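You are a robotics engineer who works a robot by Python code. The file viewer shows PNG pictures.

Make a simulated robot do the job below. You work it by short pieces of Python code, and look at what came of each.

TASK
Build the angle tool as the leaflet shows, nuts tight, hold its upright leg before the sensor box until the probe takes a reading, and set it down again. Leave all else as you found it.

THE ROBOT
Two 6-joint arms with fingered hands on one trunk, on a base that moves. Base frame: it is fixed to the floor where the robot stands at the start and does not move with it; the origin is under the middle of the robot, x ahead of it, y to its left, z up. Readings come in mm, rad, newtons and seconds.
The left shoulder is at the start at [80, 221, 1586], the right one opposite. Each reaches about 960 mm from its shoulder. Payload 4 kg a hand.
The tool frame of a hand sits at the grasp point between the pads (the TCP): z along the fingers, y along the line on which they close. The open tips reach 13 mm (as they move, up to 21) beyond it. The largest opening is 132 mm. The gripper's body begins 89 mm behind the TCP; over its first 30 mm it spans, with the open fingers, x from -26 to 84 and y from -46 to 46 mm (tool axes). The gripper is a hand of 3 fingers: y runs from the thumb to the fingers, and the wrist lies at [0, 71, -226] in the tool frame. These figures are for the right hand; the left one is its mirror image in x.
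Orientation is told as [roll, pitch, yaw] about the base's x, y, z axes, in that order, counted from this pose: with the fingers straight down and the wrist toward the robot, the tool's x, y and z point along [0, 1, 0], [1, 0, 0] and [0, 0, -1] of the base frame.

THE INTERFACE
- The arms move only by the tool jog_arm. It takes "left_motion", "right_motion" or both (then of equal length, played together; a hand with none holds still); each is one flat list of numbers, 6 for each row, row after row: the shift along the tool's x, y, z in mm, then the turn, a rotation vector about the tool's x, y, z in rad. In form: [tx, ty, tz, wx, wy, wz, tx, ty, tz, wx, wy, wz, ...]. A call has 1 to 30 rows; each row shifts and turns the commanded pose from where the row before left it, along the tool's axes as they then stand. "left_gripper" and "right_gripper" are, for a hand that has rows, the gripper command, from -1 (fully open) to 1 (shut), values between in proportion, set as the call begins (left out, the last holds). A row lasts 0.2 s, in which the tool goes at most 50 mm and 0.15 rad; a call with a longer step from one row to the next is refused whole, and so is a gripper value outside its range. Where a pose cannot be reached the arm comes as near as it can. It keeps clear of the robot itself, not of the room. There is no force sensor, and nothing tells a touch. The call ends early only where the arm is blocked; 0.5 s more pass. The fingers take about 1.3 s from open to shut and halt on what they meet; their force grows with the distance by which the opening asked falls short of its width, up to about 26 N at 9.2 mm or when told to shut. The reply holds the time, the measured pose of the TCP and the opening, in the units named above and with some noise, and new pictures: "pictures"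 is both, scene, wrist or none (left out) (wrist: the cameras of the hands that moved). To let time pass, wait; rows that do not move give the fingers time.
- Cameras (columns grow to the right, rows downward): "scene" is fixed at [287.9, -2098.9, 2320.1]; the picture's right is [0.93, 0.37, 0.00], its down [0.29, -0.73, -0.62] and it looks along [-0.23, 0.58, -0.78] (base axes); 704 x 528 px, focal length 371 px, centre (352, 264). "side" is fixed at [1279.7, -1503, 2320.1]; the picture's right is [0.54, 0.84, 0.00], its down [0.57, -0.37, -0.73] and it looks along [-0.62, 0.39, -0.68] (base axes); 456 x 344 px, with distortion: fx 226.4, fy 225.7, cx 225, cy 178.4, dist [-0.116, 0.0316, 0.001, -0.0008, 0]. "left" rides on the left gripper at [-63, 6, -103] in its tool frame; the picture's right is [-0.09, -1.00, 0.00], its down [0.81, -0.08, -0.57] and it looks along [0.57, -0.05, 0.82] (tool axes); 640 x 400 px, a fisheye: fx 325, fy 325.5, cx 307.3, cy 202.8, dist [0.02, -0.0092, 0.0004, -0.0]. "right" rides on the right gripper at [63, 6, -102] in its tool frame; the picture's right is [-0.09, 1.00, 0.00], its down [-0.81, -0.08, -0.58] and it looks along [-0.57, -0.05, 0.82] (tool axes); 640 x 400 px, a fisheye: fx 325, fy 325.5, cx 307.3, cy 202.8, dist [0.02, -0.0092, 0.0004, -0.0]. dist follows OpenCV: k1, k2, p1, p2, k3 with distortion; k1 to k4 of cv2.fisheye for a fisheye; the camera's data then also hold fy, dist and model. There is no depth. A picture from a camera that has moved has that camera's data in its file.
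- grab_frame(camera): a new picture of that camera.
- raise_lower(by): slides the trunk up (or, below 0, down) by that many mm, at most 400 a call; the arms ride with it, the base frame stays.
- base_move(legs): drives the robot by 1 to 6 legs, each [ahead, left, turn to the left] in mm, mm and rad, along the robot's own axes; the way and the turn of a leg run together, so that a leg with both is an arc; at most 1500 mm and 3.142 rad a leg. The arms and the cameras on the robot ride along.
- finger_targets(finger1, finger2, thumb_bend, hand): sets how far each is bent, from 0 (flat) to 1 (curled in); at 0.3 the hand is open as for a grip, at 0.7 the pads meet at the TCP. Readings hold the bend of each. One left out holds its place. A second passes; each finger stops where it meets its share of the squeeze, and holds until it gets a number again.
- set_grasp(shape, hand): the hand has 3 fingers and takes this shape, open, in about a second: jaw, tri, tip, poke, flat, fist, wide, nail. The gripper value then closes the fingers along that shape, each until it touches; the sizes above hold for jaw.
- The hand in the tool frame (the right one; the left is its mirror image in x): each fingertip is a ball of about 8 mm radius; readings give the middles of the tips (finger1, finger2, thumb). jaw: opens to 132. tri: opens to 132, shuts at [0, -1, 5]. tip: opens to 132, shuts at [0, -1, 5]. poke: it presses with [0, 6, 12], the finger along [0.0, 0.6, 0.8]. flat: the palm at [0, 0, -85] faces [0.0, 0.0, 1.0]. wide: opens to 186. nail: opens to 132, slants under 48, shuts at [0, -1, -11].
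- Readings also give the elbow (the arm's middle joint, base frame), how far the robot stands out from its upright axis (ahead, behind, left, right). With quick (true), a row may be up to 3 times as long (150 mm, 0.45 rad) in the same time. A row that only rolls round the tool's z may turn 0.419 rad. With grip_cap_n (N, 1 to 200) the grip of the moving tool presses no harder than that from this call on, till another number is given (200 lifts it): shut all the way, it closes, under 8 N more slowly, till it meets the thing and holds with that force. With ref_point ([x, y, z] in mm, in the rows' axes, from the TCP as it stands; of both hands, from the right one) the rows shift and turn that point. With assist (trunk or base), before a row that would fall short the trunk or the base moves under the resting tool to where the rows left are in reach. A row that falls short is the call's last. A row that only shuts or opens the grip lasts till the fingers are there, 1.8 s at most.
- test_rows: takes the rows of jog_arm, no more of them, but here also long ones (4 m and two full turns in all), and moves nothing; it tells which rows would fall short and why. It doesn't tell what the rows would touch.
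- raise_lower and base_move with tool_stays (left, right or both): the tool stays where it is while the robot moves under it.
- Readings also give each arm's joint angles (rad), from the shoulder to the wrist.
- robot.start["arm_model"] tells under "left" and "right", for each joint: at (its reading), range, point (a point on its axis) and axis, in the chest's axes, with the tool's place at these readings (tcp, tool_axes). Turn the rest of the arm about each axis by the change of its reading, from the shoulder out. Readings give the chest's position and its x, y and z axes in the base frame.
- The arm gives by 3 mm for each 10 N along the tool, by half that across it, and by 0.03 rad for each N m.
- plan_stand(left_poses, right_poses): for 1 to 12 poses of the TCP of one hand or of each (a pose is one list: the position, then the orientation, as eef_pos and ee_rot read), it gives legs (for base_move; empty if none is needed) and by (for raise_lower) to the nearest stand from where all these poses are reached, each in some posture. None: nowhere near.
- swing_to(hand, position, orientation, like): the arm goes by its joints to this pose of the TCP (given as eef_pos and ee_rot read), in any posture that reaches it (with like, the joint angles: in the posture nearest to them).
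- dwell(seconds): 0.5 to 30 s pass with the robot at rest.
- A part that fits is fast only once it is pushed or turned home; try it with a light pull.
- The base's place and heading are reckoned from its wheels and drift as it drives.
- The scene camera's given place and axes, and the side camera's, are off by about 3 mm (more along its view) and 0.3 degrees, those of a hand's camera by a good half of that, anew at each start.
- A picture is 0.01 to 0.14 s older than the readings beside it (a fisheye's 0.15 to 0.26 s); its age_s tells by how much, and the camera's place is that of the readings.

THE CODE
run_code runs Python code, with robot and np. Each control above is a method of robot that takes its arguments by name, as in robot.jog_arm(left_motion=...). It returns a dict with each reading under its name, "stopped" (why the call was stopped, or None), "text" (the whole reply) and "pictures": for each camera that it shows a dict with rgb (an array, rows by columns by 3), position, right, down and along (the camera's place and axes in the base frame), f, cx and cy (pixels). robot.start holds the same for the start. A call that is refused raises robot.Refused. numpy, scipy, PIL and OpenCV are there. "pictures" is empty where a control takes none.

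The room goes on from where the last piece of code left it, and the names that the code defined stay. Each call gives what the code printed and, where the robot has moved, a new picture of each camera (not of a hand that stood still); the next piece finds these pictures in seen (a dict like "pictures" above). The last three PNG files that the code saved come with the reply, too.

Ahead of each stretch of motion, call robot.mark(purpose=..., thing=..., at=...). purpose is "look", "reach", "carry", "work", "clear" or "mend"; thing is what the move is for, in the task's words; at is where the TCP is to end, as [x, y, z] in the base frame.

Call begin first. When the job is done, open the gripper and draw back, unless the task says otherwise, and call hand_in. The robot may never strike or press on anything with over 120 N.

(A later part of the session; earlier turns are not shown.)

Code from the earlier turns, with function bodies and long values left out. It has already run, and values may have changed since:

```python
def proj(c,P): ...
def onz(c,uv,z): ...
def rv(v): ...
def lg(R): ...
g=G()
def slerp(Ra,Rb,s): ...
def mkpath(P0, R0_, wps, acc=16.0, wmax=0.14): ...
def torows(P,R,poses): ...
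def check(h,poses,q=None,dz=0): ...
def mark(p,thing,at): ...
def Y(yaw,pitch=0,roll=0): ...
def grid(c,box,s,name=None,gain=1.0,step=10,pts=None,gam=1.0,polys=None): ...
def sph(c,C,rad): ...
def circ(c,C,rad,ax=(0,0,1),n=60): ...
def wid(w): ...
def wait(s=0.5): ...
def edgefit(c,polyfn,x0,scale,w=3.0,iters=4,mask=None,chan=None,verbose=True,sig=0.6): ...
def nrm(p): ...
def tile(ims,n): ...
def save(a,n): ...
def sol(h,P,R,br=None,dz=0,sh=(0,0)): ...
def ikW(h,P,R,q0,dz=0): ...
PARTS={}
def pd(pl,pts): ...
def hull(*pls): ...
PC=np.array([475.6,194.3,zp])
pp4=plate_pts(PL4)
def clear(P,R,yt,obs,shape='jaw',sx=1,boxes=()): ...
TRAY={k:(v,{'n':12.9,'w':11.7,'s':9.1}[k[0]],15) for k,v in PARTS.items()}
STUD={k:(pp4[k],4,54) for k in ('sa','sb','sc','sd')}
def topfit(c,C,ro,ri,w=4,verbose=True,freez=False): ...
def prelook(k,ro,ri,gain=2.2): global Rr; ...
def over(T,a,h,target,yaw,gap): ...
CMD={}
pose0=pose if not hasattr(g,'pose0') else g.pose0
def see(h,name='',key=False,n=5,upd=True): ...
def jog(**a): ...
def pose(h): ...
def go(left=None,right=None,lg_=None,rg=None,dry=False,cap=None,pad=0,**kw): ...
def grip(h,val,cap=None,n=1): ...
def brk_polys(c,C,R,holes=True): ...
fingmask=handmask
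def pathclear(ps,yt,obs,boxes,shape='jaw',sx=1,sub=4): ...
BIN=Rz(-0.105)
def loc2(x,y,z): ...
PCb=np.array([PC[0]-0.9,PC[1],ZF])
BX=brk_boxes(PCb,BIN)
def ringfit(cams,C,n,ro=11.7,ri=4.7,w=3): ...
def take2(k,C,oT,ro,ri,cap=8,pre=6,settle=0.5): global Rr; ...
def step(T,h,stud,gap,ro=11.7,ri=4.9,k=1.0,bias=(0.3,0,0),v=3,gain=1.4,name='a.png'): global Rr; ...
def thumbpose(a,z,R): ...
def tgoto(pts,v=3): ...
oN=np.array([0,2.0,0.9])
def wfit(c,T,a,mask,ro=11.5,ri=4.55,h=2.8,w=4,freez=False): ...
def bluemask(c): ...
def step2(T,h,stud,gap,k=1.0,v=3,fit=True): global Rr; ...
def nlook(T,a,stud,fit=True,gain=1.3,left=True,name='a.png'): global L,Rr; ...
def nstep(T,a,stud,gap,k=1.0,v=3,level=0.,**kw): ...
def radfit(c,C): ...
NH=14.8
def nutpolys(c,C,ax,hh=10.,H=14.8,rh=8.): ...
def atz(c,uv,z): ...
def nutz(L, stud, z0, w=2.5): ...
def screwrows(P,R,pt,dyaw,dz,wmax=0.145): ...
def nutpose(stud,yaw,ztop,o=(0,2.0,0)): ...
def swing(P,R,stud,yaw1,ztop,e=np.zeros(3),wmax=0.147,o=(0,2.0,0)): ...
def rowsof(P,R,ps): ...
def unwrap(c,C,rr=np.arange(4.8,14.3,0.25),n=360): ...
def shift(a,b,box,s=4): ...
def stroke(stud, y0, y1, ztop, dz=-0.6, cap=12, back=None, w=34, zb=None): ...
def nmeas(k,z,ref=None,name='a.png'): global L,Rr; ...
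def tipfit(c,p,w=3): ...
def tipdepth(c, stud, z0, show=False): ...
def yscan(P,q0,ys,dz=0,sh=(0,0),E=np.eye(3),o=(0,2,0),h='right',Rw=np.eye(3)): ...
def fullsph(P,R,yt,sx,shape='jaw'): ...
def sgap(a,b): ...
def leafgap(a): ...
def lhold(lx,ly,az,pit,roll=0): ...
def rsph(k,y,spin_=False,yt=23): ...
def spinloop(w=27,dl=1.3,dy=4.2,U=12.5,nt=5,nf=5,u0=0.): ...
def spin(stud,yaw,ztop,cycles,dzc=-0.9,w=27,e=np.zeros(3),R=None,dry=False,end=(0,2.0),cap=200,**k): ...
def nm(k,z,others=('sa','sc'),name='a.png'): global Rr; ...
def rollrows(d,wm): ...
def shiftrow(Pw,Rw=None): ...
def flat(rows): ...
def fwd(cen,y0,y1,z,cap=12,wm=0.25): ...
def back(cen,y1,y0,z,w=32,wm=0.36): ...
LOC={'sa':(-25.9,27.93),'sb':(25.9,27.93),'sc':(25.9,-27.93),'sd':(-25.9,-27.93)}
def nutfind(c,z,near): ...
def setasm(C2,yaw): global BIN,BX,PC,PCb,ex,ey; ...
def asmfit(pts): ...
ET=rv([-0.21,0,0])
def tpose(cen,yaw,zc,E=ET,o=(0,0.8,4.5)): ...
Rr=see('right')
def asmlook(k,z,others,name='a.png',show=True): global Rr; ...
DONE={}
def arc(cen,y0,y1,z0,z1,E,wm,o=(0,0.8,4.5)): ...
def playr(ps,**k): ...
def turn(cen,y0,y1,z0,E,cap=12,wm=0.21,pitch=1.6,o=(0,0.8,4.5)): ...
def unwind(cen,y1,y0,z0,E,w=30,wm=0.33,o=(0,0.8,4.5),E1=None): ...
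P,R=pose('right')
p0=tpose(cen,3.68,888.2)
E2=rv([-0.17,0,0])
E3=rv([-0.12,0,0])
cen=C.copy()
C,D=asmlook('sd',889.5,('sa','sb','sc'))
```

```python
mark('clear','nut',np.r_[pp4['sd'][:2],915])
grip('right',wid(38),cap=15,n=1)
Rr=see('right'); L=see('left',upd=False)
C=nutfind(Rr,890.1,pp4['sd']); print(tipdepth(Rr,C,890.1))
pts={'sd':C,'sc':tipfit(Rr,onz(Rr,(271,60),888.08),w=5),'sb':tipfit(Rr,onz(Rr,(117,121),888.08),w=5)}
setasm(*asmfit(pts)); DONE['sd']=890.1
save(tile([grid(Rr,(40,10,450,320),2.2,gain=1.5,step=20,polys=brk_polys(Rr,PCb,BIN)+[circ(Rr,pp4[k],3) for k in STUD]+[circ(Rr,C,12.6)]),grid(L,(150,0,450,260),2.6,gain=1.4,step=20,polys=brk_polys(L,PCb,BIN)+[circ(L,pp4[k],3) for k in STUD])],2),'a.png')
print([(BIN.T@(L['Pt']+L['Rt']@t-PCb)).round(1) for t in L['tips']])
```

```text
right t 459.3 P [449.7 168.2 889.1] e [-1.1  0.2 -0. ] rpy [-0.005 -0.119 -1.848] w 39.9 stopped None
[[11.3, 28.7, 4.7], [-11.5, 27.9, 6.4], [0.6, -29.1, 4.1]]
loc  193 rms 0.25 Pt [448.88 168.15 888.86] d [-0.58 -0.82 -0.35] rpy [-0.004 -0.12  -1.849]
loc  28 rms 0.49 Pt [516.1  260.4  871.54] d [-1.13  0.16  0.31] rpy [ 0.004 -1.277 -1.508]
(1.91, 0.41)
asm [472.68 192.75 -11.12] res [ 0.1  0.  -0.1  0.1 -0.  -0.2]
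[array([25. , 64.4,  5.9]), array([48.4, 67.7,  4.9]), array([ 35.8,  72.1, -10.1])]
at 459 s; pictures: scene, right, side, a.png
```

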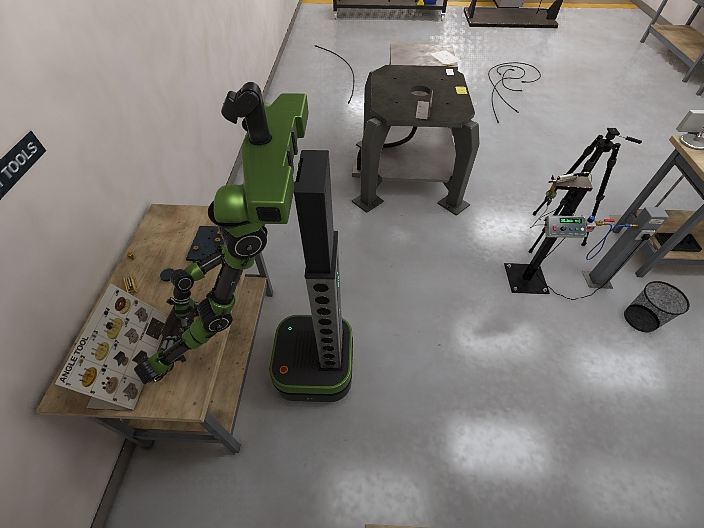

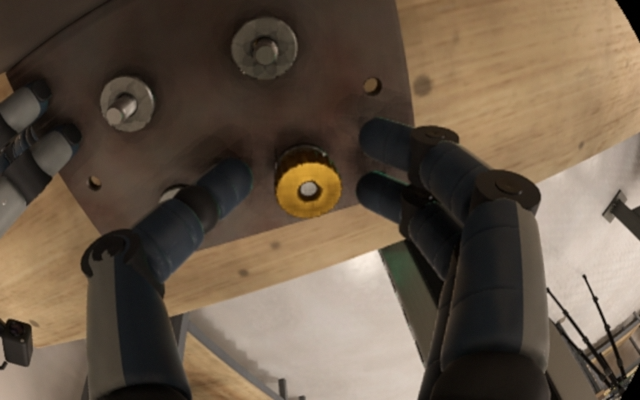

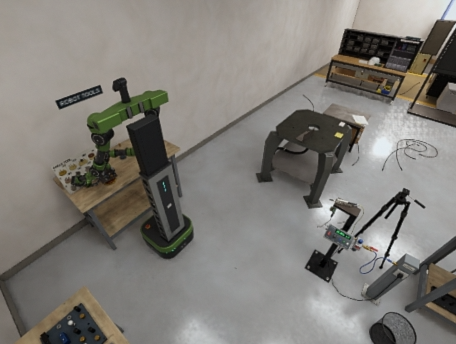

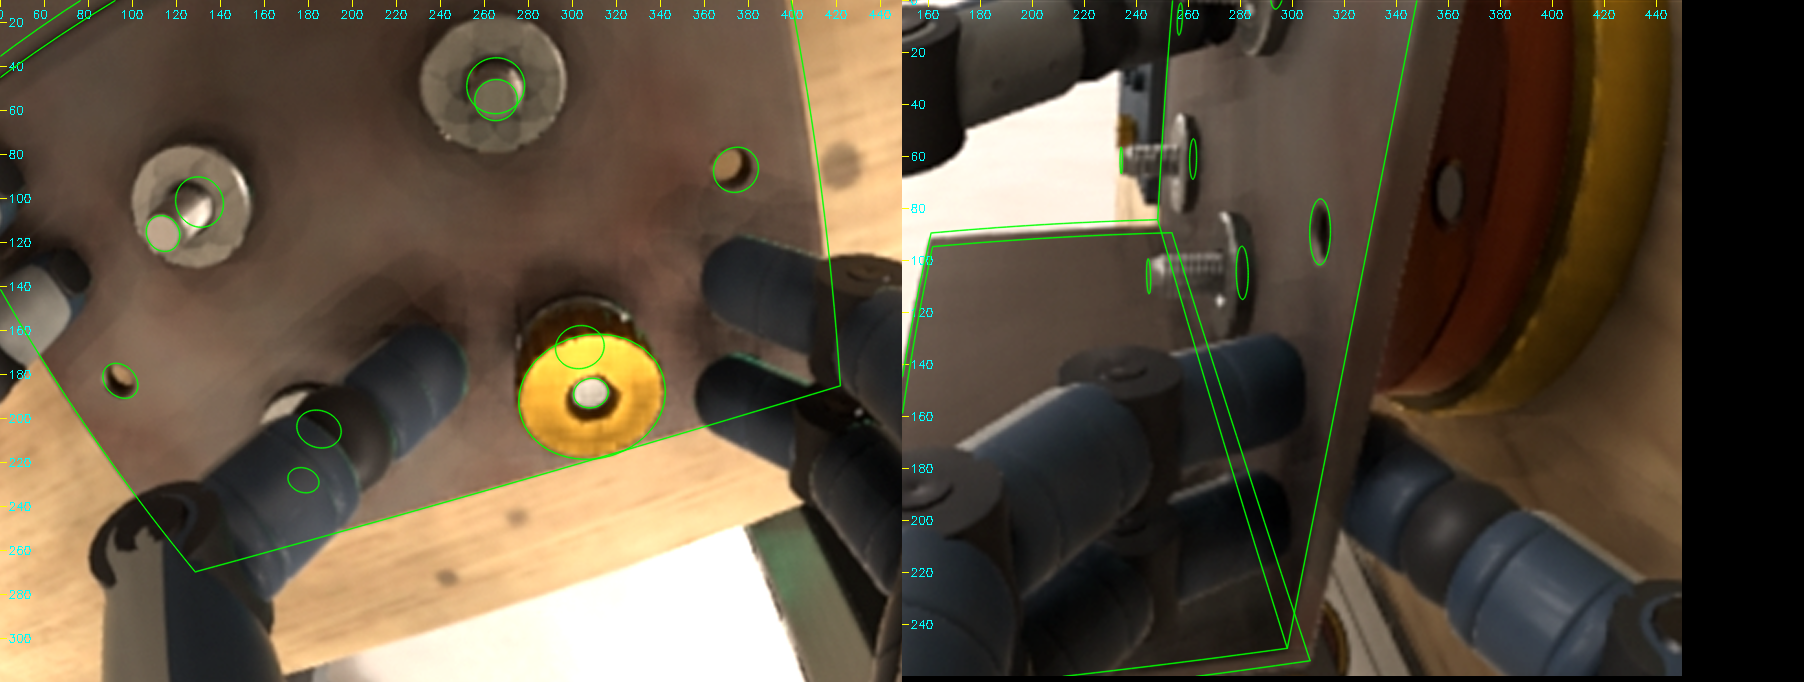

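```python
def obst(k):
    o={}
    for j in LOC:
        if j==k: continue
        o[j]=(np.r_[pp4[j][:2],DONE[j]],13.2,20) if j in DONE else STUD[j]
    return o
Pl,Rl=pose0('left'); SL=fullsph(Pl,Rl,9,-1); q0=np.array(g.r['right_joint angles'])
yy=np.arange(-0.6,-2.65,-0.2)
print('            ',' '.join('%5.1f'%y for y in yy))
for tau in (0.25,0.35,0.45):
    E=rv([0,tau,0])
    for zc in (890,886.5):
        print(tau,zc,'open ',' '.join('%5.1f'%clear(*tpose(pp4['sc'],y,zc,E),22,obst('sc'),'jaw',1,{'leg':BX['leg']})[0] for y in yy),'flat %.1f'%clear(*tpose(pp4['sc'],-1.7,zc,E),22,{},'jaw',1,{'flat':BX['flat']})[0])
    for k in ('sc','sb'):
        print('  margin',k,' ',' '.join('%5.2f'%ikW('right',*tpose(pp4[k],y,888,E),q0)[2] for y in yy))
for k,yws in (('nutB',(-2.2,-2.0,-1.8)),('nutC',(-2.2,-2.0,-1.8)),('nutD',(-2.2,-2.0,-1.8))):
    for yw in yws:
        Pg=PARTS[k]-Y(yw)@oN; q,m=sol('right',Pg,Y(yw),1); print(k,yw,clear(Pg,Y(yw),28,{j:o for j,o in TRAY.items() if j!=k}),q.round(2) if q is not None else None,round(m,2))
```

```text
-0.6  -0.8  -1.0  -1.2  -1.4  -1.6  -1.8  -2.0  -2.2  -2.4  -2.6
0.25 890 open   -9.8  -5.7   1.0   7.4  13.5  15.4  14.3  15.8  11.0   5.4  -3.1 flat 4.2
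0.25 886.5 open  -10.9  -5.7   1.0   7.4  13.5  13.2  11.9  13.4  10.1   4.2  -3.1 flat 0.7
  margin sc    0.45  0.57  0.70  0.83  0.96  0.92  0.63  0.32 -0.00 -0.31 -0.57
  margin sb    0.58  0.69  0.81  0.93  1.04  0.87  0.56  0.23 -0.11 -0.42 -0.71
0.35 890 open   -8.5  -2.5   3.9   9.3  14.9  15.5  13.9  14.8  10.0   4.5  -0.2 flat 3.0
0.35 886.5 open   -8.5  -2.5   3.9   9.3  14.9  13.4  11.4  12.3   8.8   2.6  -1.4 flat -0.5
  margin sc    0.50  0.63  0.77  0.91  1.04  0.92  0.59  0.25 -0.08 -0.37 -0.63
  margin sb    0.61  0.73  0.87  1.01  1.08  0.85  0.51  0.15 -0.20 -0.50 -0.78
0.45 890 open   -6.2   0.6   5.5  11.2  14.7  15.6  13.4  13.8   8.8   3.0  -0.7 flat 1.9
0.45 886.5 open   -6.2   0.6   5.5  11.2  14.7  13.7  11.0  11.0   7.4   1.0  -3.2 flat -1.6
  margin sc    0.55  0.69  0.85  1.00  1.13  0.91  0.54  0.17 -0.16 -0.44 -0.68
  margin sb    0.65  0.79  0.94  1.09  1.05  0.82  0.44  0.05 -0.29 -0.59 -0.87
nutB -2.2 (-0.9041879753873019, 'b1') [ 0.43  0.08  0.    1.43  0.69 -1.4   1.68] 0.61
nutB -2.0 (1.2281877330161999, 'nutC') [ 0.43  0.12  0.    1.39  0.7  -1.52  1.52] 0.48
nutB -1.8 (1.0416414648166201, 'nutC') [ 0.43  0.15  0.    1.34  0.68 -1.64  1.36] 0.36
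nutC -2.2 (1.0857791549433422, 'b2') [ 0.54  0.15  0.    1.34  0.7  -1.46  1.59] 0.55
nutC -2.0 (6.495102922764788, 'nutB') [ 0.54  0.19  0.    1.29  0.69 -1.58  1.43] 0.43
nutC -1.8 (1.2218437130003466, 'nutB') [ 0.53  0.23  0.    1.23  0.66 -1.69  1.27] 0.32
nutD -2.2 (55.625038209927155, 'nutB') [ 0.23  0.3   0.    1.14  0.68 -1.22  1.8 ] 0.79
nutD -2.0 (57.935420024920745, 'nutB') [ 0.23  0.34  0.    1.08  0.71 -1.34  1.62] 0.67
nutD -1.8 (62.35184596552003, 'nutB') [ 0.24  0.39  0.    1.01  0.7  -1.45  1.45] 0.56
at 459 s; pictures: none, as the robot has not moved
```

```python
def goto_part(k,yaw,oT,vias,zt=915,up=17,op=40,thing='nut',skip=None,mm=0.03,first=None):
    P,R=pose('right'); Rs=Y(yaw); Pg=PARTS[k]-Rs@oT; Pe=Pg+[0,0,up]
    w=[(np.r_[P[:2],zt],R,14,8)] if first is None else first
    w+=[(loc2(x,y,zt),r_ if np.ndim(r_) else Y(r_),45,b) for x,y,r_,b in vias]+[(np.r_[Pe[0]-4,Pe[1]+12,max(zt-8,Pe[2]+20)],Rs,45,30),(Pe+[0,0,6],Rs,25,5),(Pe,Rs,8)]
    ps=mkpath(P,R,w); ck=check('right',ps); pc=pathclear([(P,R)]+ps,op/2+8,{**obst(skip),**{j:o for j,o in TRAY.items() if j!=k}},BX)
    SL=fullsph(*pose0('left'),9,-1); gl=min(sgap(SL,fullsph(p,r,op/2+8,1)) for p,r in ps[:8])
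    print(len(ps),ck,pc[0],min(pc[1:]),'left gap',round(gl)); assert ck['margin']>mm and ck['err']<0.002 and min(pc[1:])[0]>3 and gl>8
    mark('reach',thing,Pg); go(right=w,rg=wid(op),pad=1)
goto_part('nutD',-1.45,oN,[(-24,-110,-1.75,50)],skip='sd')
C=prelook('nutD',12.6,4.3,gain=1.2)
nT=take2('nutD',C,oN,12.6,4.3,cap=10)
```

```text
15 {'margin': np.float64(0.26), 'err': np.float64(0.0), 'dq': np.float64(0.14), 'q': array([ 0.23,  0.46,  0.  ,  0.95,  0.65, -1.67,  1.2 ])} (0.1, 'flat') (10.7, 'flat') left gap 48
right t 463.4 P [ 584.  -273.3  870.1] e [-3.   0.1  0.5] rpy [-0.001  0.001 -1.449] w 39.3 stopped None
loc  205 rms 0.29 Pt [ 583.42 -274.14  870.22] d [-0.29 -1.19 -0.14] rpy [ 0.001  0.002 -1.448]
   err vs cmd [-3.54 -0.73  0.62] [ 0.002 -0.001  0.002]
edgefit [ 586.63 -275.66] rms 0.34
moved [-0.57  -0.263  0.   ] in tool [ 2.98   1.934 18.521] [[11.3, 28.7, 4.7], [-11.5, 27.9, 6.4], [0.5, -30.7, 5.2]]
right t 464.6 P [ 586.7 -272.4  858.5] e [-0.3  1.2 -0.1] rpy [-0.     0.    -1.449] w 39.3 stopped None
loc  187 rms 0.30 Pt [ 585.8  -271.74  858.92] d [-0.26  0.34  0.  ] rpy [ 0.001  0.002 -1.448]
edgefit [ 586.56 -275.68] rms 0.35
to go [ 0.52  -1.96  -6.318]
right t 465.5 P [ 587.4 -274.8  852. ] e [-0.1  0.8 -0.3] rpy [ 0.     0.004 -1.449] w 39.3 stopped None
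right t 466.9 P [ 587.1 -274.7  851.8] e [-0.5  0.8 -0.4] rpy [-0.     0.004 -1.449] w 12.1 stopped None
[[12.0, 16.5, 4.9], [-11.6, 12.2, 5.6], [0.1, -13.1, 3.3]]
loc  187 rms 0.28 Pt [ 586.72 -274.33  852.26] d [-0.01 -0.06 -0.07] rpy [ 0.002  0.003 -1.449]
edgefit [ 588.18 -277.43] rms 0.35
in hand [1.077 3.257 0.552] [[12.0, 16.5, 4.9], [-11.6, 12.2, 5.6], [0.1, -13.1, 3.3]] [ 1.617 -1.746  0.   ]
at 467 s; pictures: scene, right, side, a.png, c.png
```

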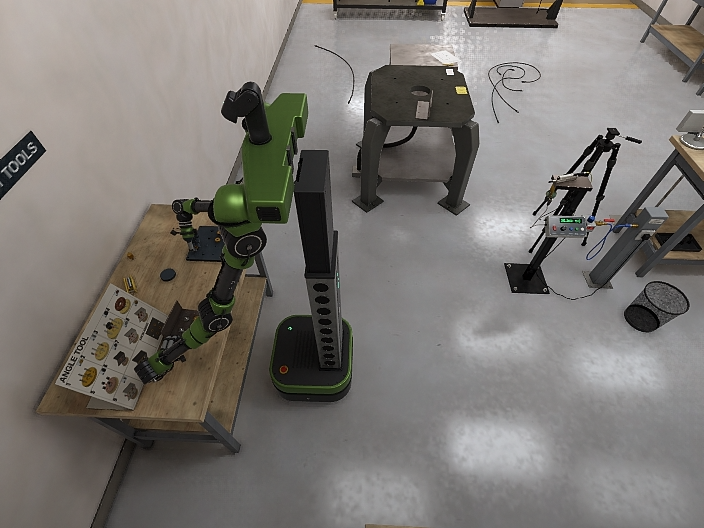

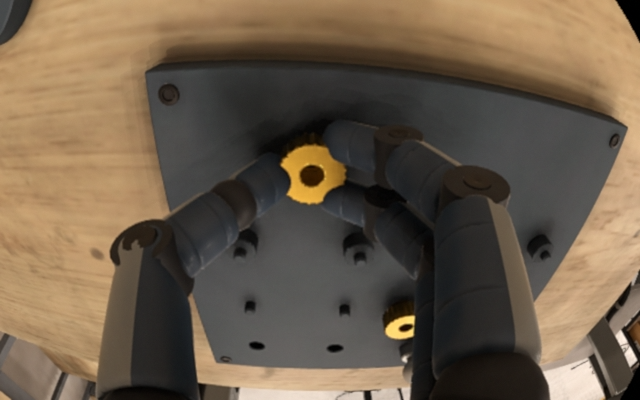

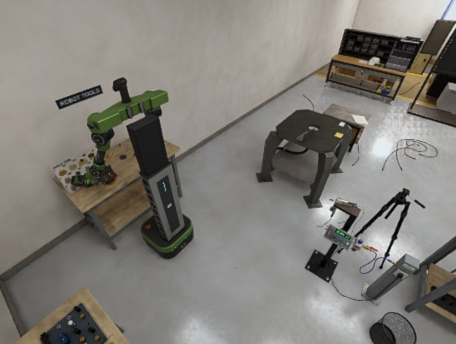

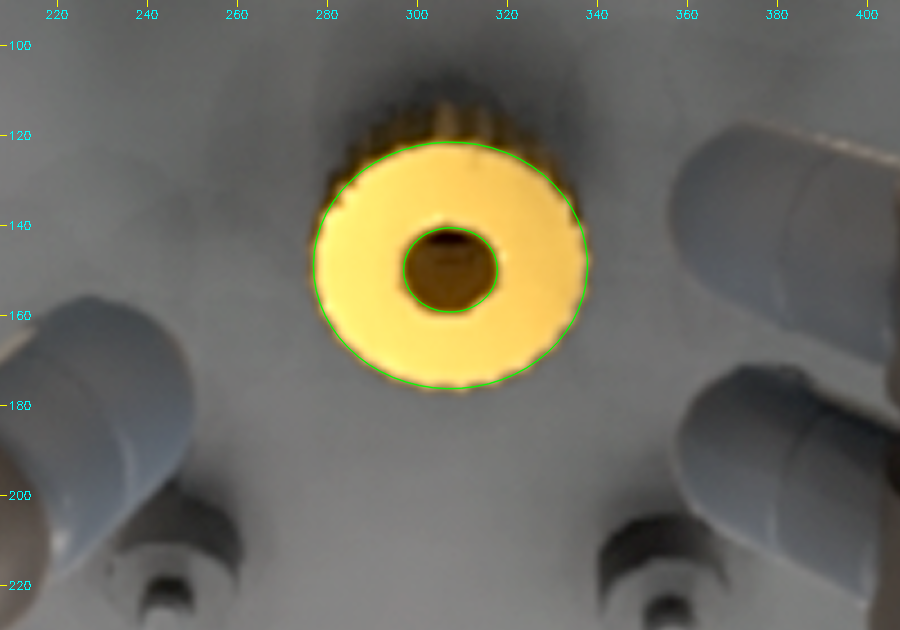

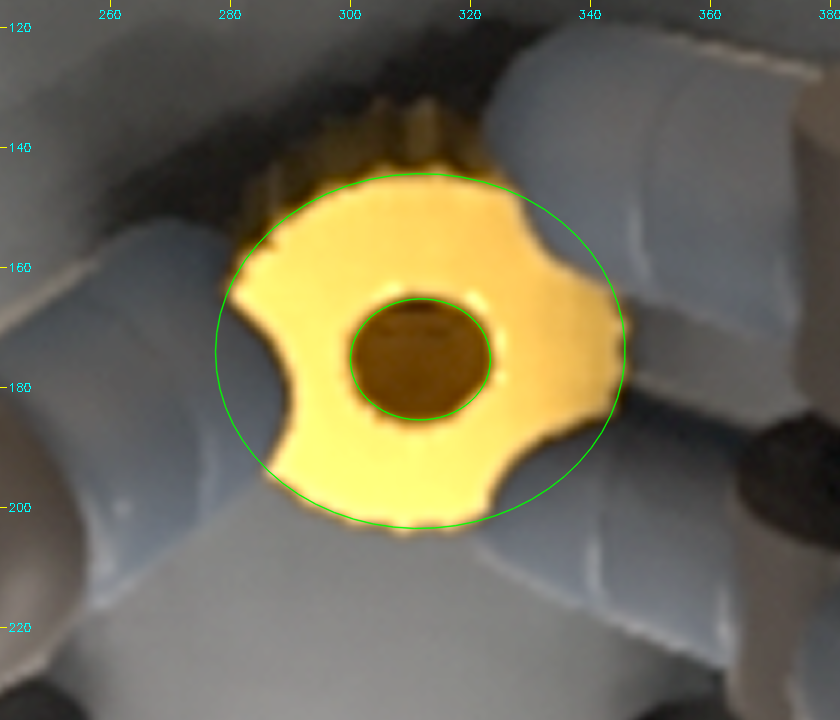

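```python
wait(0.5)
Rr=see('right',upd=False); print(Rr['tips'].tolist()); print(g.r['text'][:1500])
u=proj(Rr,PARTS['nutD']); grid(Rr,(u[0]-70,u[1]-60,u[0]+70,u[1]+60),7,'a.png',1.4,gam=0.7,polys=[(sph(Rr,Rr['Pt']+Rr['Rt']@t,r),(0,255,255)) for t,r in zip(Rr['tips'],(7.5,7.5,8.5))],step=20);
```

```text
loc  186 rms 0.27 Pt [ 586.72 -274.31  852.25] d [ 0.   -0.04 -0.08] rpy [ 0.002  0.003 -1.449]
[[12.0, 16.5, 4.9], [-11.6, 12.2, 5.6], [0.1, -13.1, 3.3]]
time: 467.9
left_eef_pos: [-717.2, -1668.2, 871.0]
left_ee_rot: [0.007, -1.276, 1.918]
left_grip_width: 3.6
left_shape: jaw
left_bend: [0.71, 0.71, 0.68]
left_fingertips: [[-11.8, 7.4, 3.7], [11.8, 6.6, 4.8], [0.1, -9.6, 2.9]]
left_joint angles: [0.52, 0.398, 0.0, 0.766, 0.522, -1.456, -2.161]
left_elbow: [-434.2, -1635.9, 1176.4]
right_eef_pos: [-937.3, -1173.8, 851.0]
right_ee_rot: [0.0, 0.003, 1.978]
right_grip_width: 12.0
right_shape: jaw
right_bend: [0.65, 0.68, 0.67]
right_fingertips: [[12.0, 16.5, 4.9], [-11.6, 12.2, 5.6], [0.1, -13.1, 3.3]]
right_joint angles: [0.234, 0.466, 0.0, 0.888, 0.649, -1.627, 1.157]
right_elbow: [-635.1, -1094.0, 1188.7]
trunk travel left (down, up): [-759.0, 81.0]
robot x, y, heading: [-295.3, -1272.4, -2.855]
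stands out: [679.0, 290.0, 526.0, 404.0]
chest position: [-301.5, -1273.1, 1506.8]
chest axes: [[-0.9605, -0.2784, -0.0028], [0.2784, -0.9605, 0.0], [-0.0027, -0.0008, 1.0]]
at 468 s; pictures: scene, side, a.png
```

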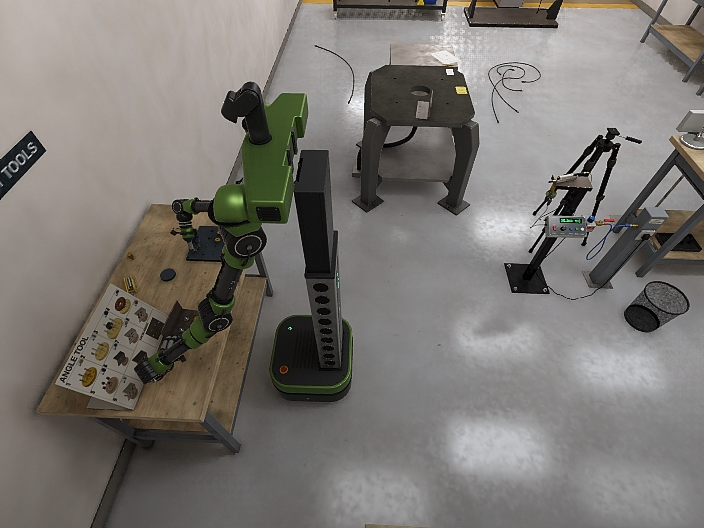

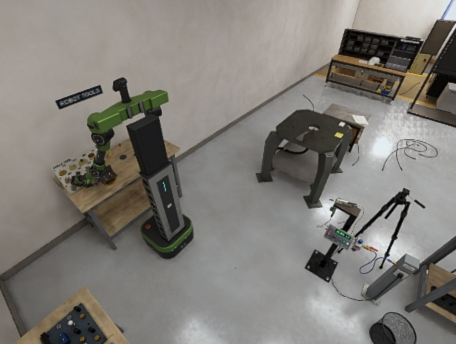

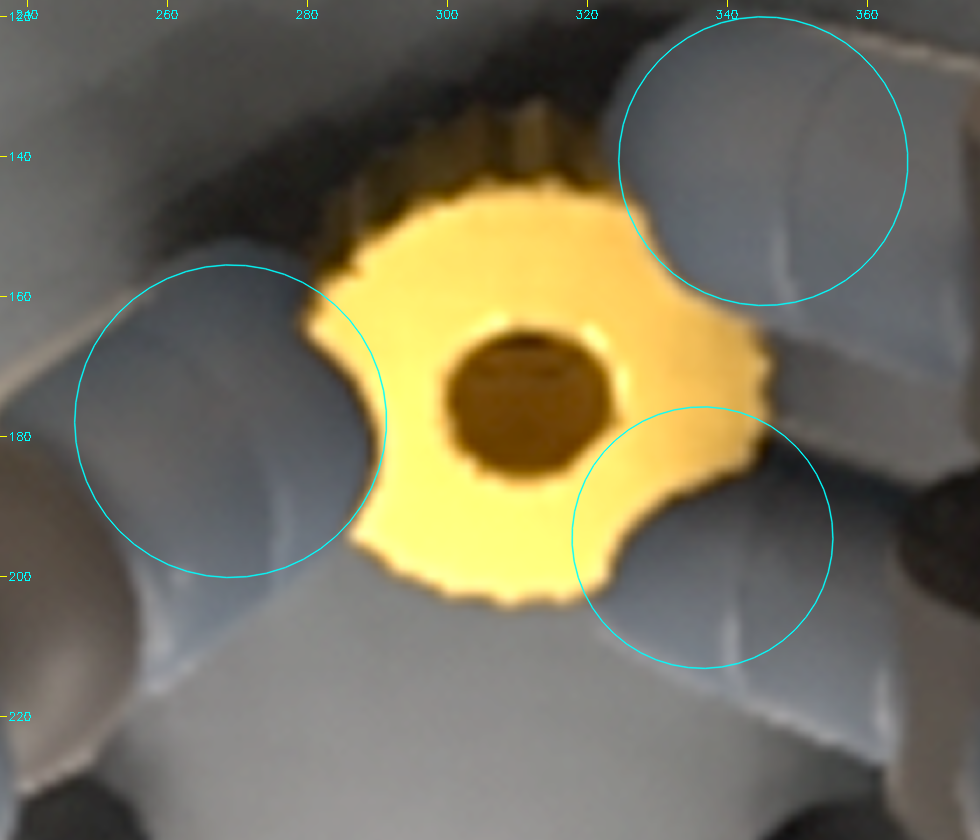

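```python
grip('right',1,cap=6,n=1); wait(0.5)
Rr=see('right',upd=False); print(Rr['tips'].tolist())
u=proj(Rr,PARTS['nutD']); grid(Rr,(u[0]-70,u[1]-60,u[0]+70,u[1]+60),7,'a.png',1.4,gam=0.7,step=20);
```

```text
right t 468.8 P [ 587.3 -275.   852. ] e [ 0.2 -0.  -0.3] rpy [ 0.     0.004 -1.45 ] w 11.5 stopped None
[[12.0, 16.5, 4.9], [-11.6, 12.2, 5.6], [0.1, -14.0, 3.7]]
loc  187 rms 0.26 Pt [ 586.79 -274.44  852.4 ] d [-0.02 -0.04 -0.01] rpy [ 0.002  0.003 -1.449]
[[12.0, 16.5, 4.9], [-11.6, 12.2, 5.6], [0.1, -14.0, 3.7]]
at 469 s; pictures: scene, side, a.png
```

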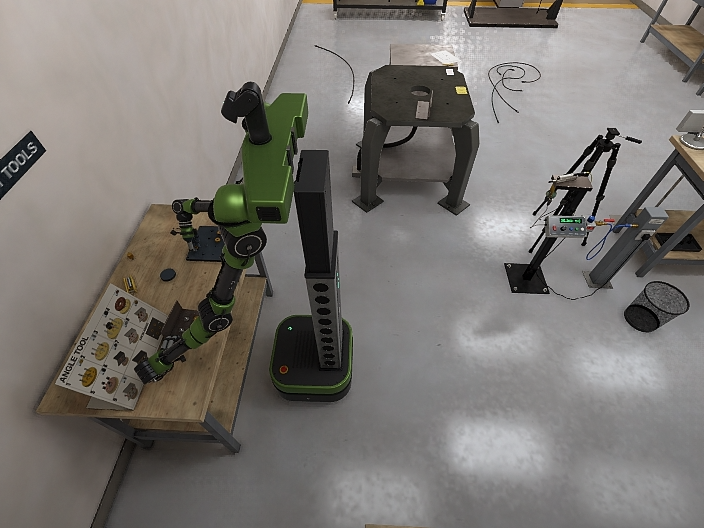

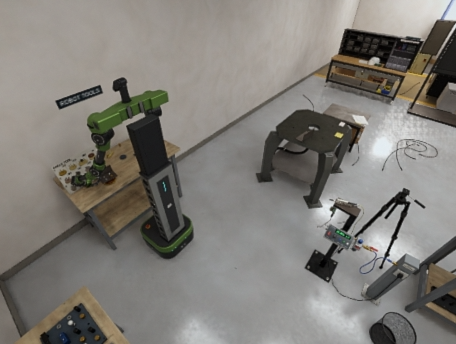

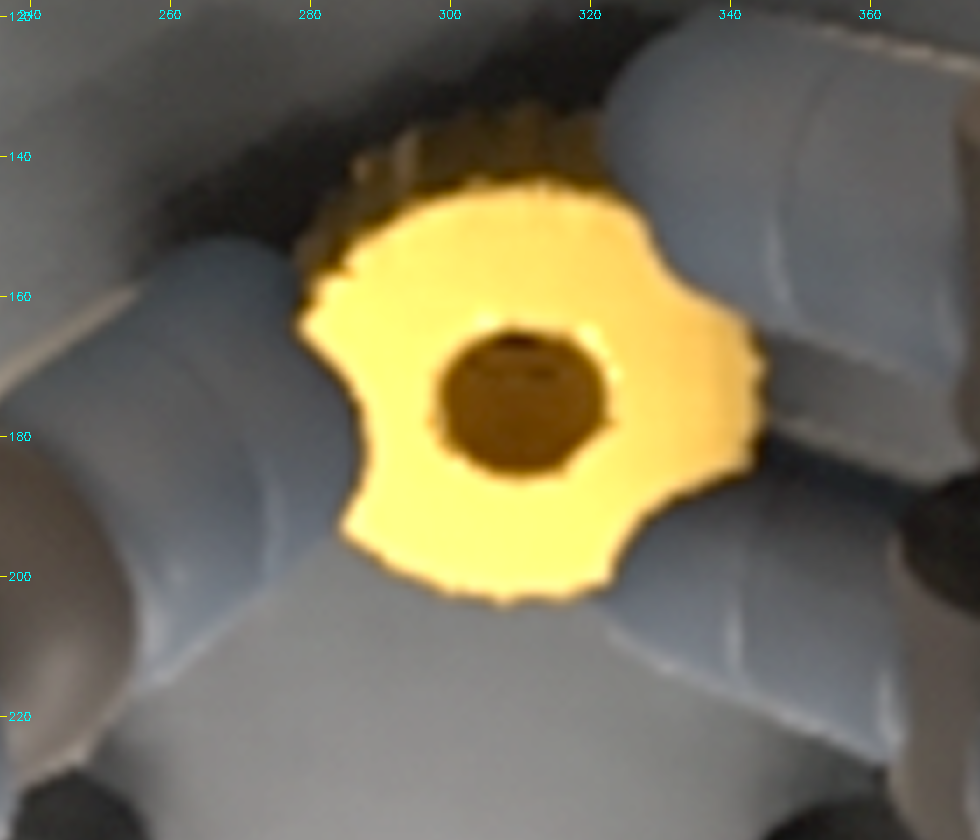

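```python
Cn=topfit(Rr,PARTS['nutD']+[1.6,-1.7,0],0,4.4,w=3); nT=Rr['Rt'].T@(Cn-Rr['Pt']); print(nT); na=np.array([0,0,-1.])
def carry_nut(k,to,yaw,vias,zt=921,gap=5,mm=0.03):
    Pe,Re=over(nT,na,NH,pp4[to],yaw,gap); P,R=pose('right')
    w=[(P+[0,0,14],R,6,6),(np.array([P[0]-8,P[1]+25,zt-8]),R,35,30)]+[(loc2(x,y,zt),Y(yw),45,b) for x,y,yw,b in vias]+[(np.r_[Pe[:2],zt],Re,35,0.8*(zt-Pe[2])),(Pe,Re,5)]
    ps=mkpath(P,R,w); ck=check('right',ps); pc=pathclear(ps[3:],20,{**obst(to),**{j:o for j,o in TRAY.items() if j!=k}},BX)
    SL=fullsph(*pose0('left'),9,-1); gl=min(sgap(SL,fullsph(p,r,20,1)) for p,r in ps[-8:]); nb=min((p+r@(nT-NH*na))[2] for p,r in ps[5:-4])
    print(len(ps),ck,min(pc),'left gap',round(gl),'nut bottom',round(nb,1)); assert ck['margin']>mm and ck['err']<0.002 and min(pc)[0]>4 and gl>8
    TRAY.pop(k); mark('carry','nut',Pe-[0,0,gap+7]); go(right=w,pad=2,rg=1,cap=10)
carry_nut('nutD','sa',-0.15,[(0,-250,-0.9,80),(-24,-110,-0.45,50)])
Rr=see('right')
def holefit(c,T,w=3):
    C=topfit(c,c['Pt']+c['Rt']@T,0,4.4,w=w,verbose=False); return c['Rt'].T@(C-c['Pt'])
def nlook2(T,stud,name='a.png'):
    T=holefit(Rr,T); C=Rr['Pt']+Rr['Rt']@T; m=bluemask(Rr)|fingmask(Rr,grow=0.5)
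    def pf(x):
        ax=Rr['Rt']@np.array([x[0],x[1],-1.]); ax/=np.linalg.norm(ax); p=circ(Rr,C-10*ax,12.8,ax,120); return p,nrm(p)
    p,_=pf([0,0]); vis=(pd(hull(circ(Rr,C,12.8)),p)<-3)*1.0
    x=edgefit(Rr,pf,[0.,0.],0.05,w=4,iters=5,mask=lambda q:vis*(1-m[q[:,1].astype(int),q[:,0].astype(int)]),verbose=False); a=np.array([x[0],x[1],-1.]); a/=np.linalg.norm(a); ax=Rr['Rt']@a
    print('T',T.round(2),'a',a.round(3),'foot-stud',(C-NH*ax-stud).round(2),'top-stud',(C-stud).round(2),Rr['tips'].tolist())
    u=proj(Rr,C); pl=[circ(Rr,C,12.6,ax),circ(Rr,C,4.4,ax),circ(Rr,C-10*ax,12.8,ax),(circ(Rr,stud,3),(0,255,255))]
    save(tile([grid(Rr,(u[0]-52,u[1]-65,u[0]+50,u[1]+40),6.5,None,1.3,gam=0.7,polys=pl,step=20),grid(Rr,(u[0]-190,u[1]-160,u[0]+170,u[1]+150),2.2,gain=1.4,step=50,polys=[circ(Rr,pp4[j],3) for j in STUD])],2),name)
    return T,a
nT,na=nlook2(nT,pp4['sa'])
```

```text
edgefit [ 588.26 -276.99] rms 0.3
[1.152 2.709 0.695]
19 {'margin': np.float64(0.06), 'err': np.float64(0.0), 'dq': np.float64(0.22), 'q': array([-0.79,  0.9 ,  0.  ,  0.27,  0.54, -1.62,  0.83])} (16.4, 'sd') left gap 28 nut bottom 900.6
right t 473.7 P [449.  224.9 908.3] e [ 1.9  2.2 -0.3] rpy [-0.001 -0.003 -0.149] w 11.3 stopped None
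loc  129 rms 0.41 Pt [448.3  223.41 907.75] d [-0.6  -1.63 -1.03] rpy [-0.002 -0.001 -0.15 ]
   err vs cmd [ 1.11  0.77 -0.83] [-0.002 -0.001  0.   ]
T [1.72 2.71 0.69] a [ 0.045 -0.069 -0.997] foot-stud [2.12 0.49 4.22] top-stud [ 1.2   1.32 18.97] [[11.8, 15.1, 5.3], [-11.8, 10.3, 5.8], [-0.6, -12.9, 3.6]]
at 474 s; pictures: scene, right, side, a.png
```

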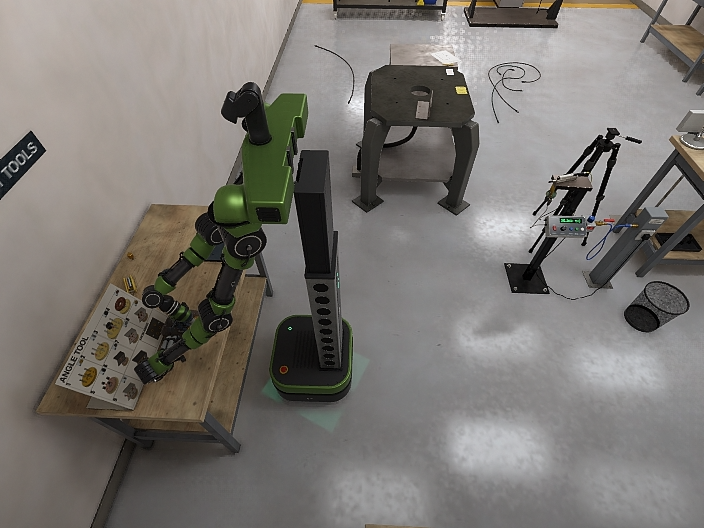

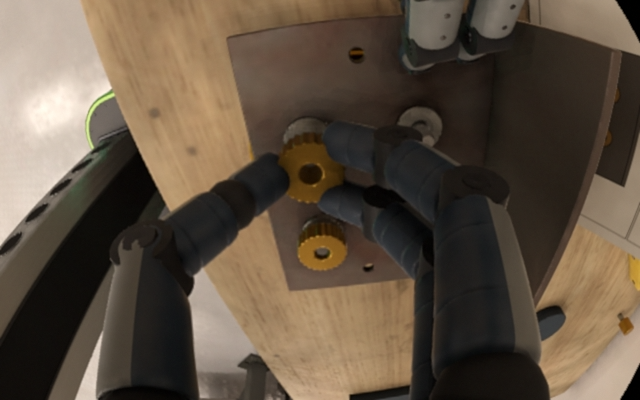

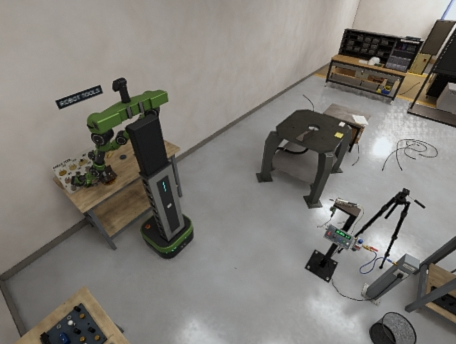

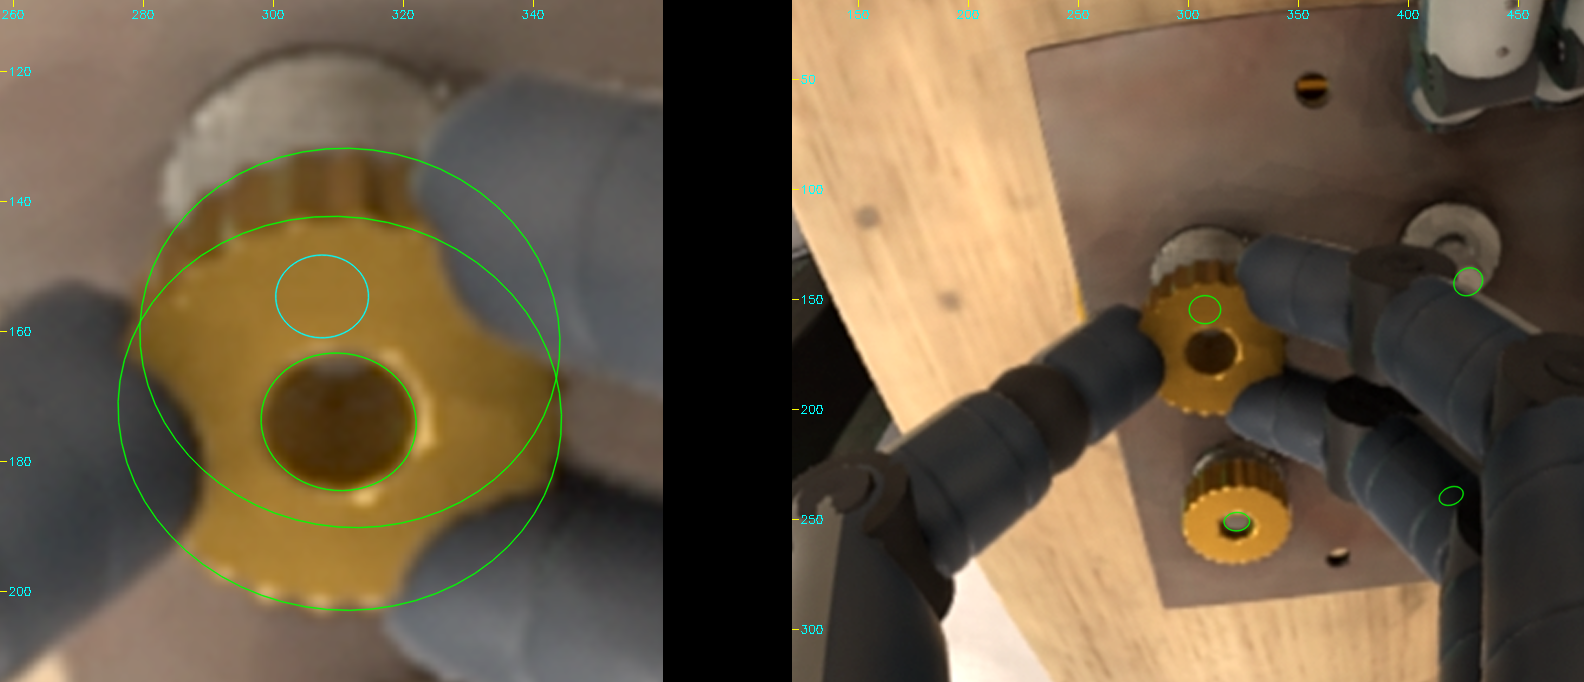

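```python
import inspect
Rr=see('right',upd=False); print(Rr['Pt'], pose('right')[0], nT, pp4)
try: r_=nlook2(nT,pp4['sa']); print(r_)
except Exception as e:
    import traceback; traceback.print_exc()
save(Rr['rgb'],'b.png')
```

```text
loc  129 rms 0.41 Pt [448.32 223.41 907.79] d [-0.57 -1.63 -0.98] rpy [-0.002 -0.001 -0.15 ]
[448.323 223.415 907.795] [447.91  223.142 908.037] [1.715 2.714 0.694] {'sa': array([450.039, 223.377, 888.08 ]), 'sb': array([501.519, 217.629, 888.08 ]), 'sc': array([495.321, 162.114, 888.08 ]), 'sd': array([443.841, 167.862, 888.08 ]), 'h1': array([480.602, 241.764, 834.465]), 'h2': array([470.598, 146.836, 834.465]), 'c': array([475.6  , 194.3  , 834.465])}
T [1.72 2.71 0.69] a [ 0.047 -0.065 -0.997] foot-stud [2.08 0.47 4.27] top-stud [ 1.22  1.33 19.02] [[11.8, 15.1, 5.3], [-11.8, 10.3, 5.8], [-0.6, -12.9, 3.6]]
(array([1.716, 2.713, 0.694]), array([ 0.047, -0.065, -0.997]))
at 474 s; pictures: a.png, b.png
```

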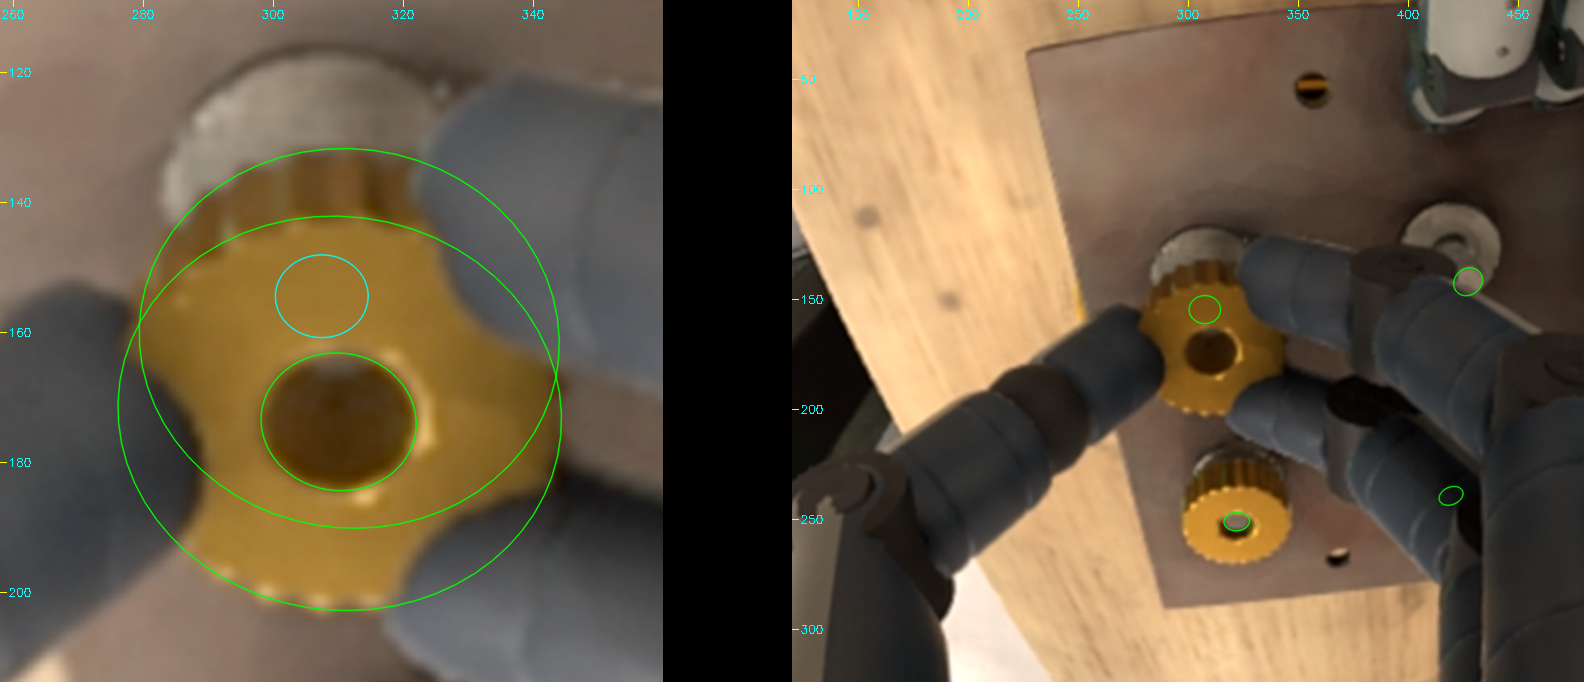

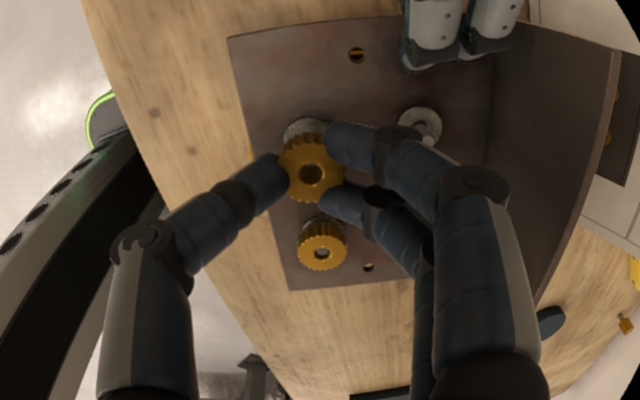

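```python
P,R=pose('right'); mark('carry','nut',P+[-1.6,-1.2,-12])
d=np.array([-1.6,-1.2,0]); ps=[(P+d+[0,0,-1.0],R),(P+d+[0,0,-2.4],R),(P+d+[0,0,-2.4],R),(P+d+[0,0,-2.4],R)]
playr(ps)
Rr=see('right',upd=False); nT,na=nlook2(nT,pp4['sa'])
L=see('left',upd=False); save(L['rgb'],'b.png')
```

```text
t 475.3 e [ 0.6 -0.7  1.1] rot err [ 0.001 -0.001  0.001] [15.1, 10.3, -12.9] None
loc  129 rms 0.40 Pt [447.6  220.76 906.17] d [ 0.95 -0.77 -0.79] rpy [ 0.001 -0.001 -0.151]
T [1.73 2.72 0.69] a [-0.071 -0.156 -0.985] foot-stud [ 2.95 -0.63  2.82] top-stud [ 0.51 -1.32 17.4 ] [[11.8, 15.1, 5.3], [-11.8, 10.3, 5.8], [-0.6, -12.9, 3.6]]
loc  27 rms 0.50 Pt [516.29 260.53 871.35] d [-1.07  0.04  0.2 ] rpy [ 0.006 -1.277 -1.51 ]
at 475 s; pictures: scene, right, side, a.png, b.png
```

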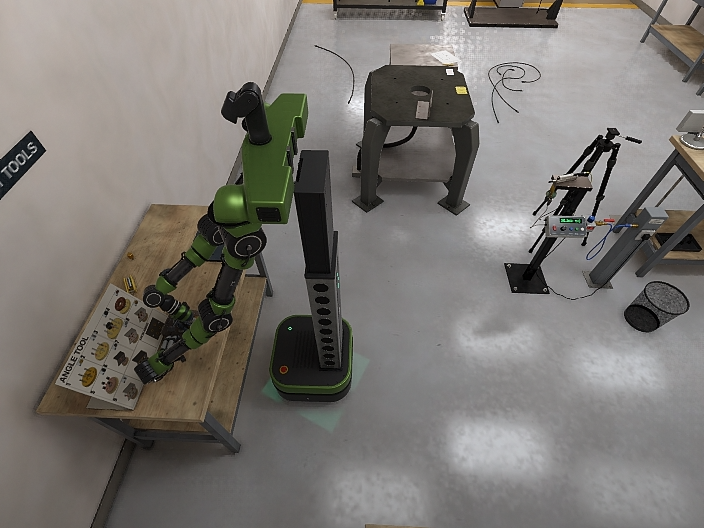

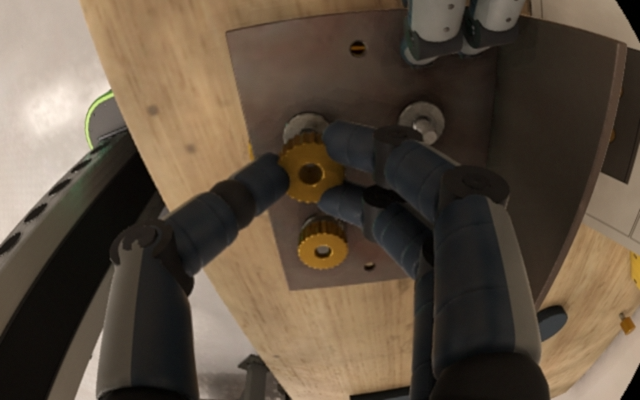

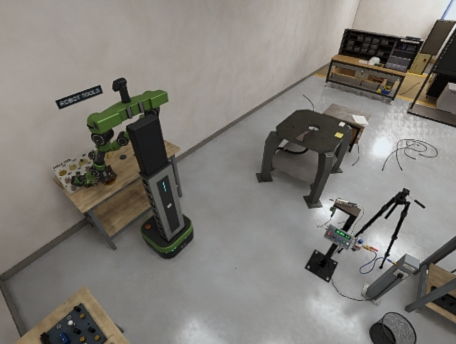

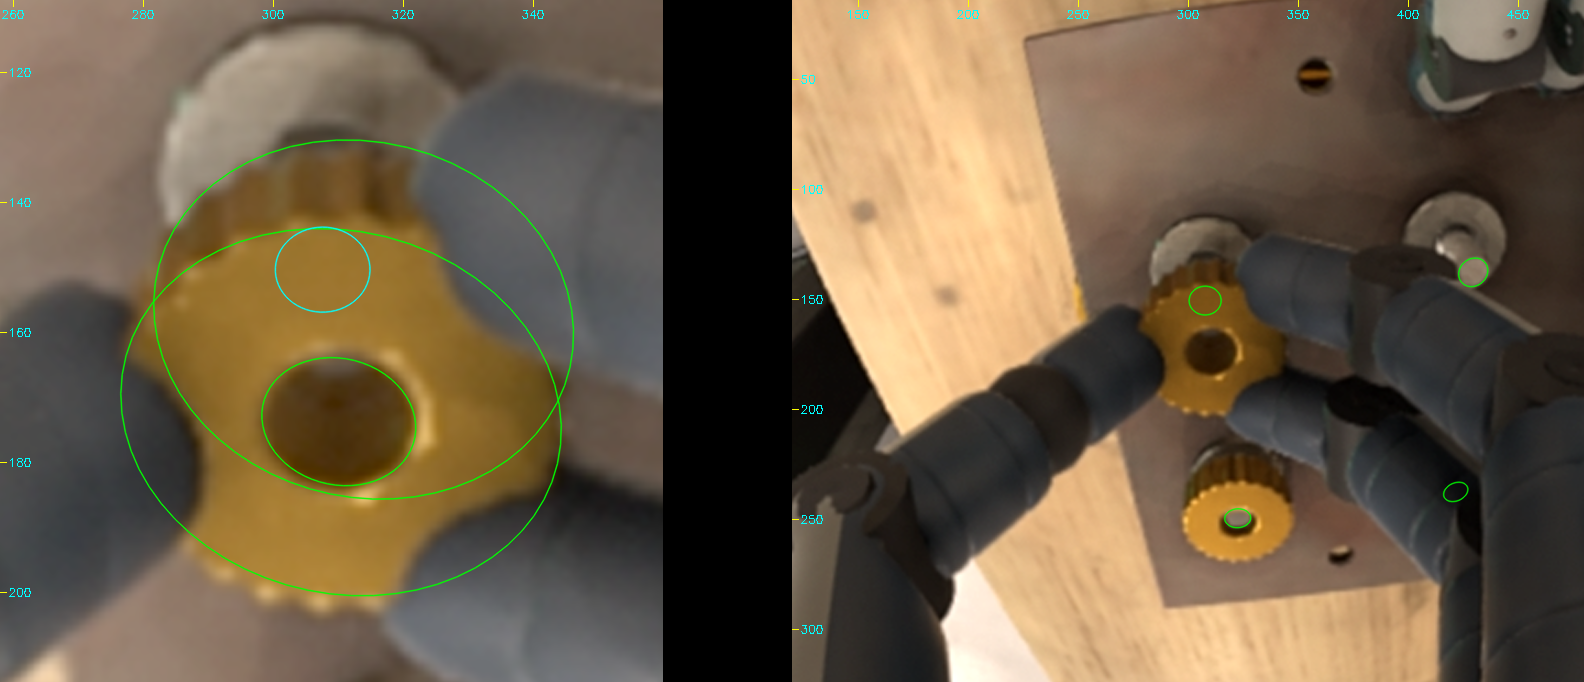

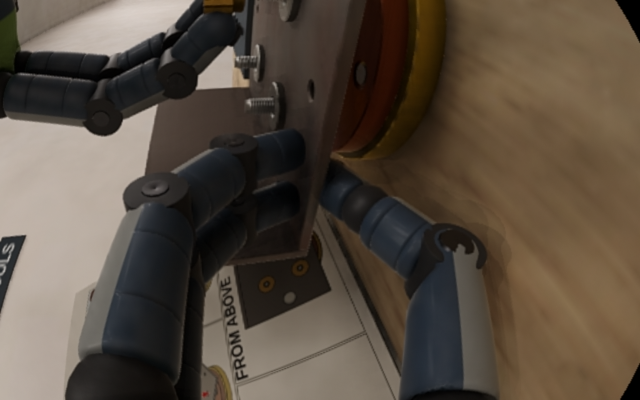

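```python
C=Rr['Pt']+Rr['Rt']@nT
pl=[circ(L,C,12.7),circ(L,C-[0,0,10],12.7),circ(L,C-[0,0,NH],8)]+[(circ(L,pp4[j],3),(0,255,255)) for j in STUD]
a=grid(L,(170,0,320,130),5,None,1.6,gam=0.8,polys=pl,step=20); b=grid(L,(170,0,320,130),5,None,1.6,gam=0.8,step=20)
save(tile([a,b],2),'a.png')
u=proj(Rr,C); save(grid(Rr,(u[0]-52,u[1]-65,u[0]+50,u[1]+40),9,None,1.6,gam=0.7,step=20),'b.png')
```

```text
at 475 s; pictures: a.png, b.png
```

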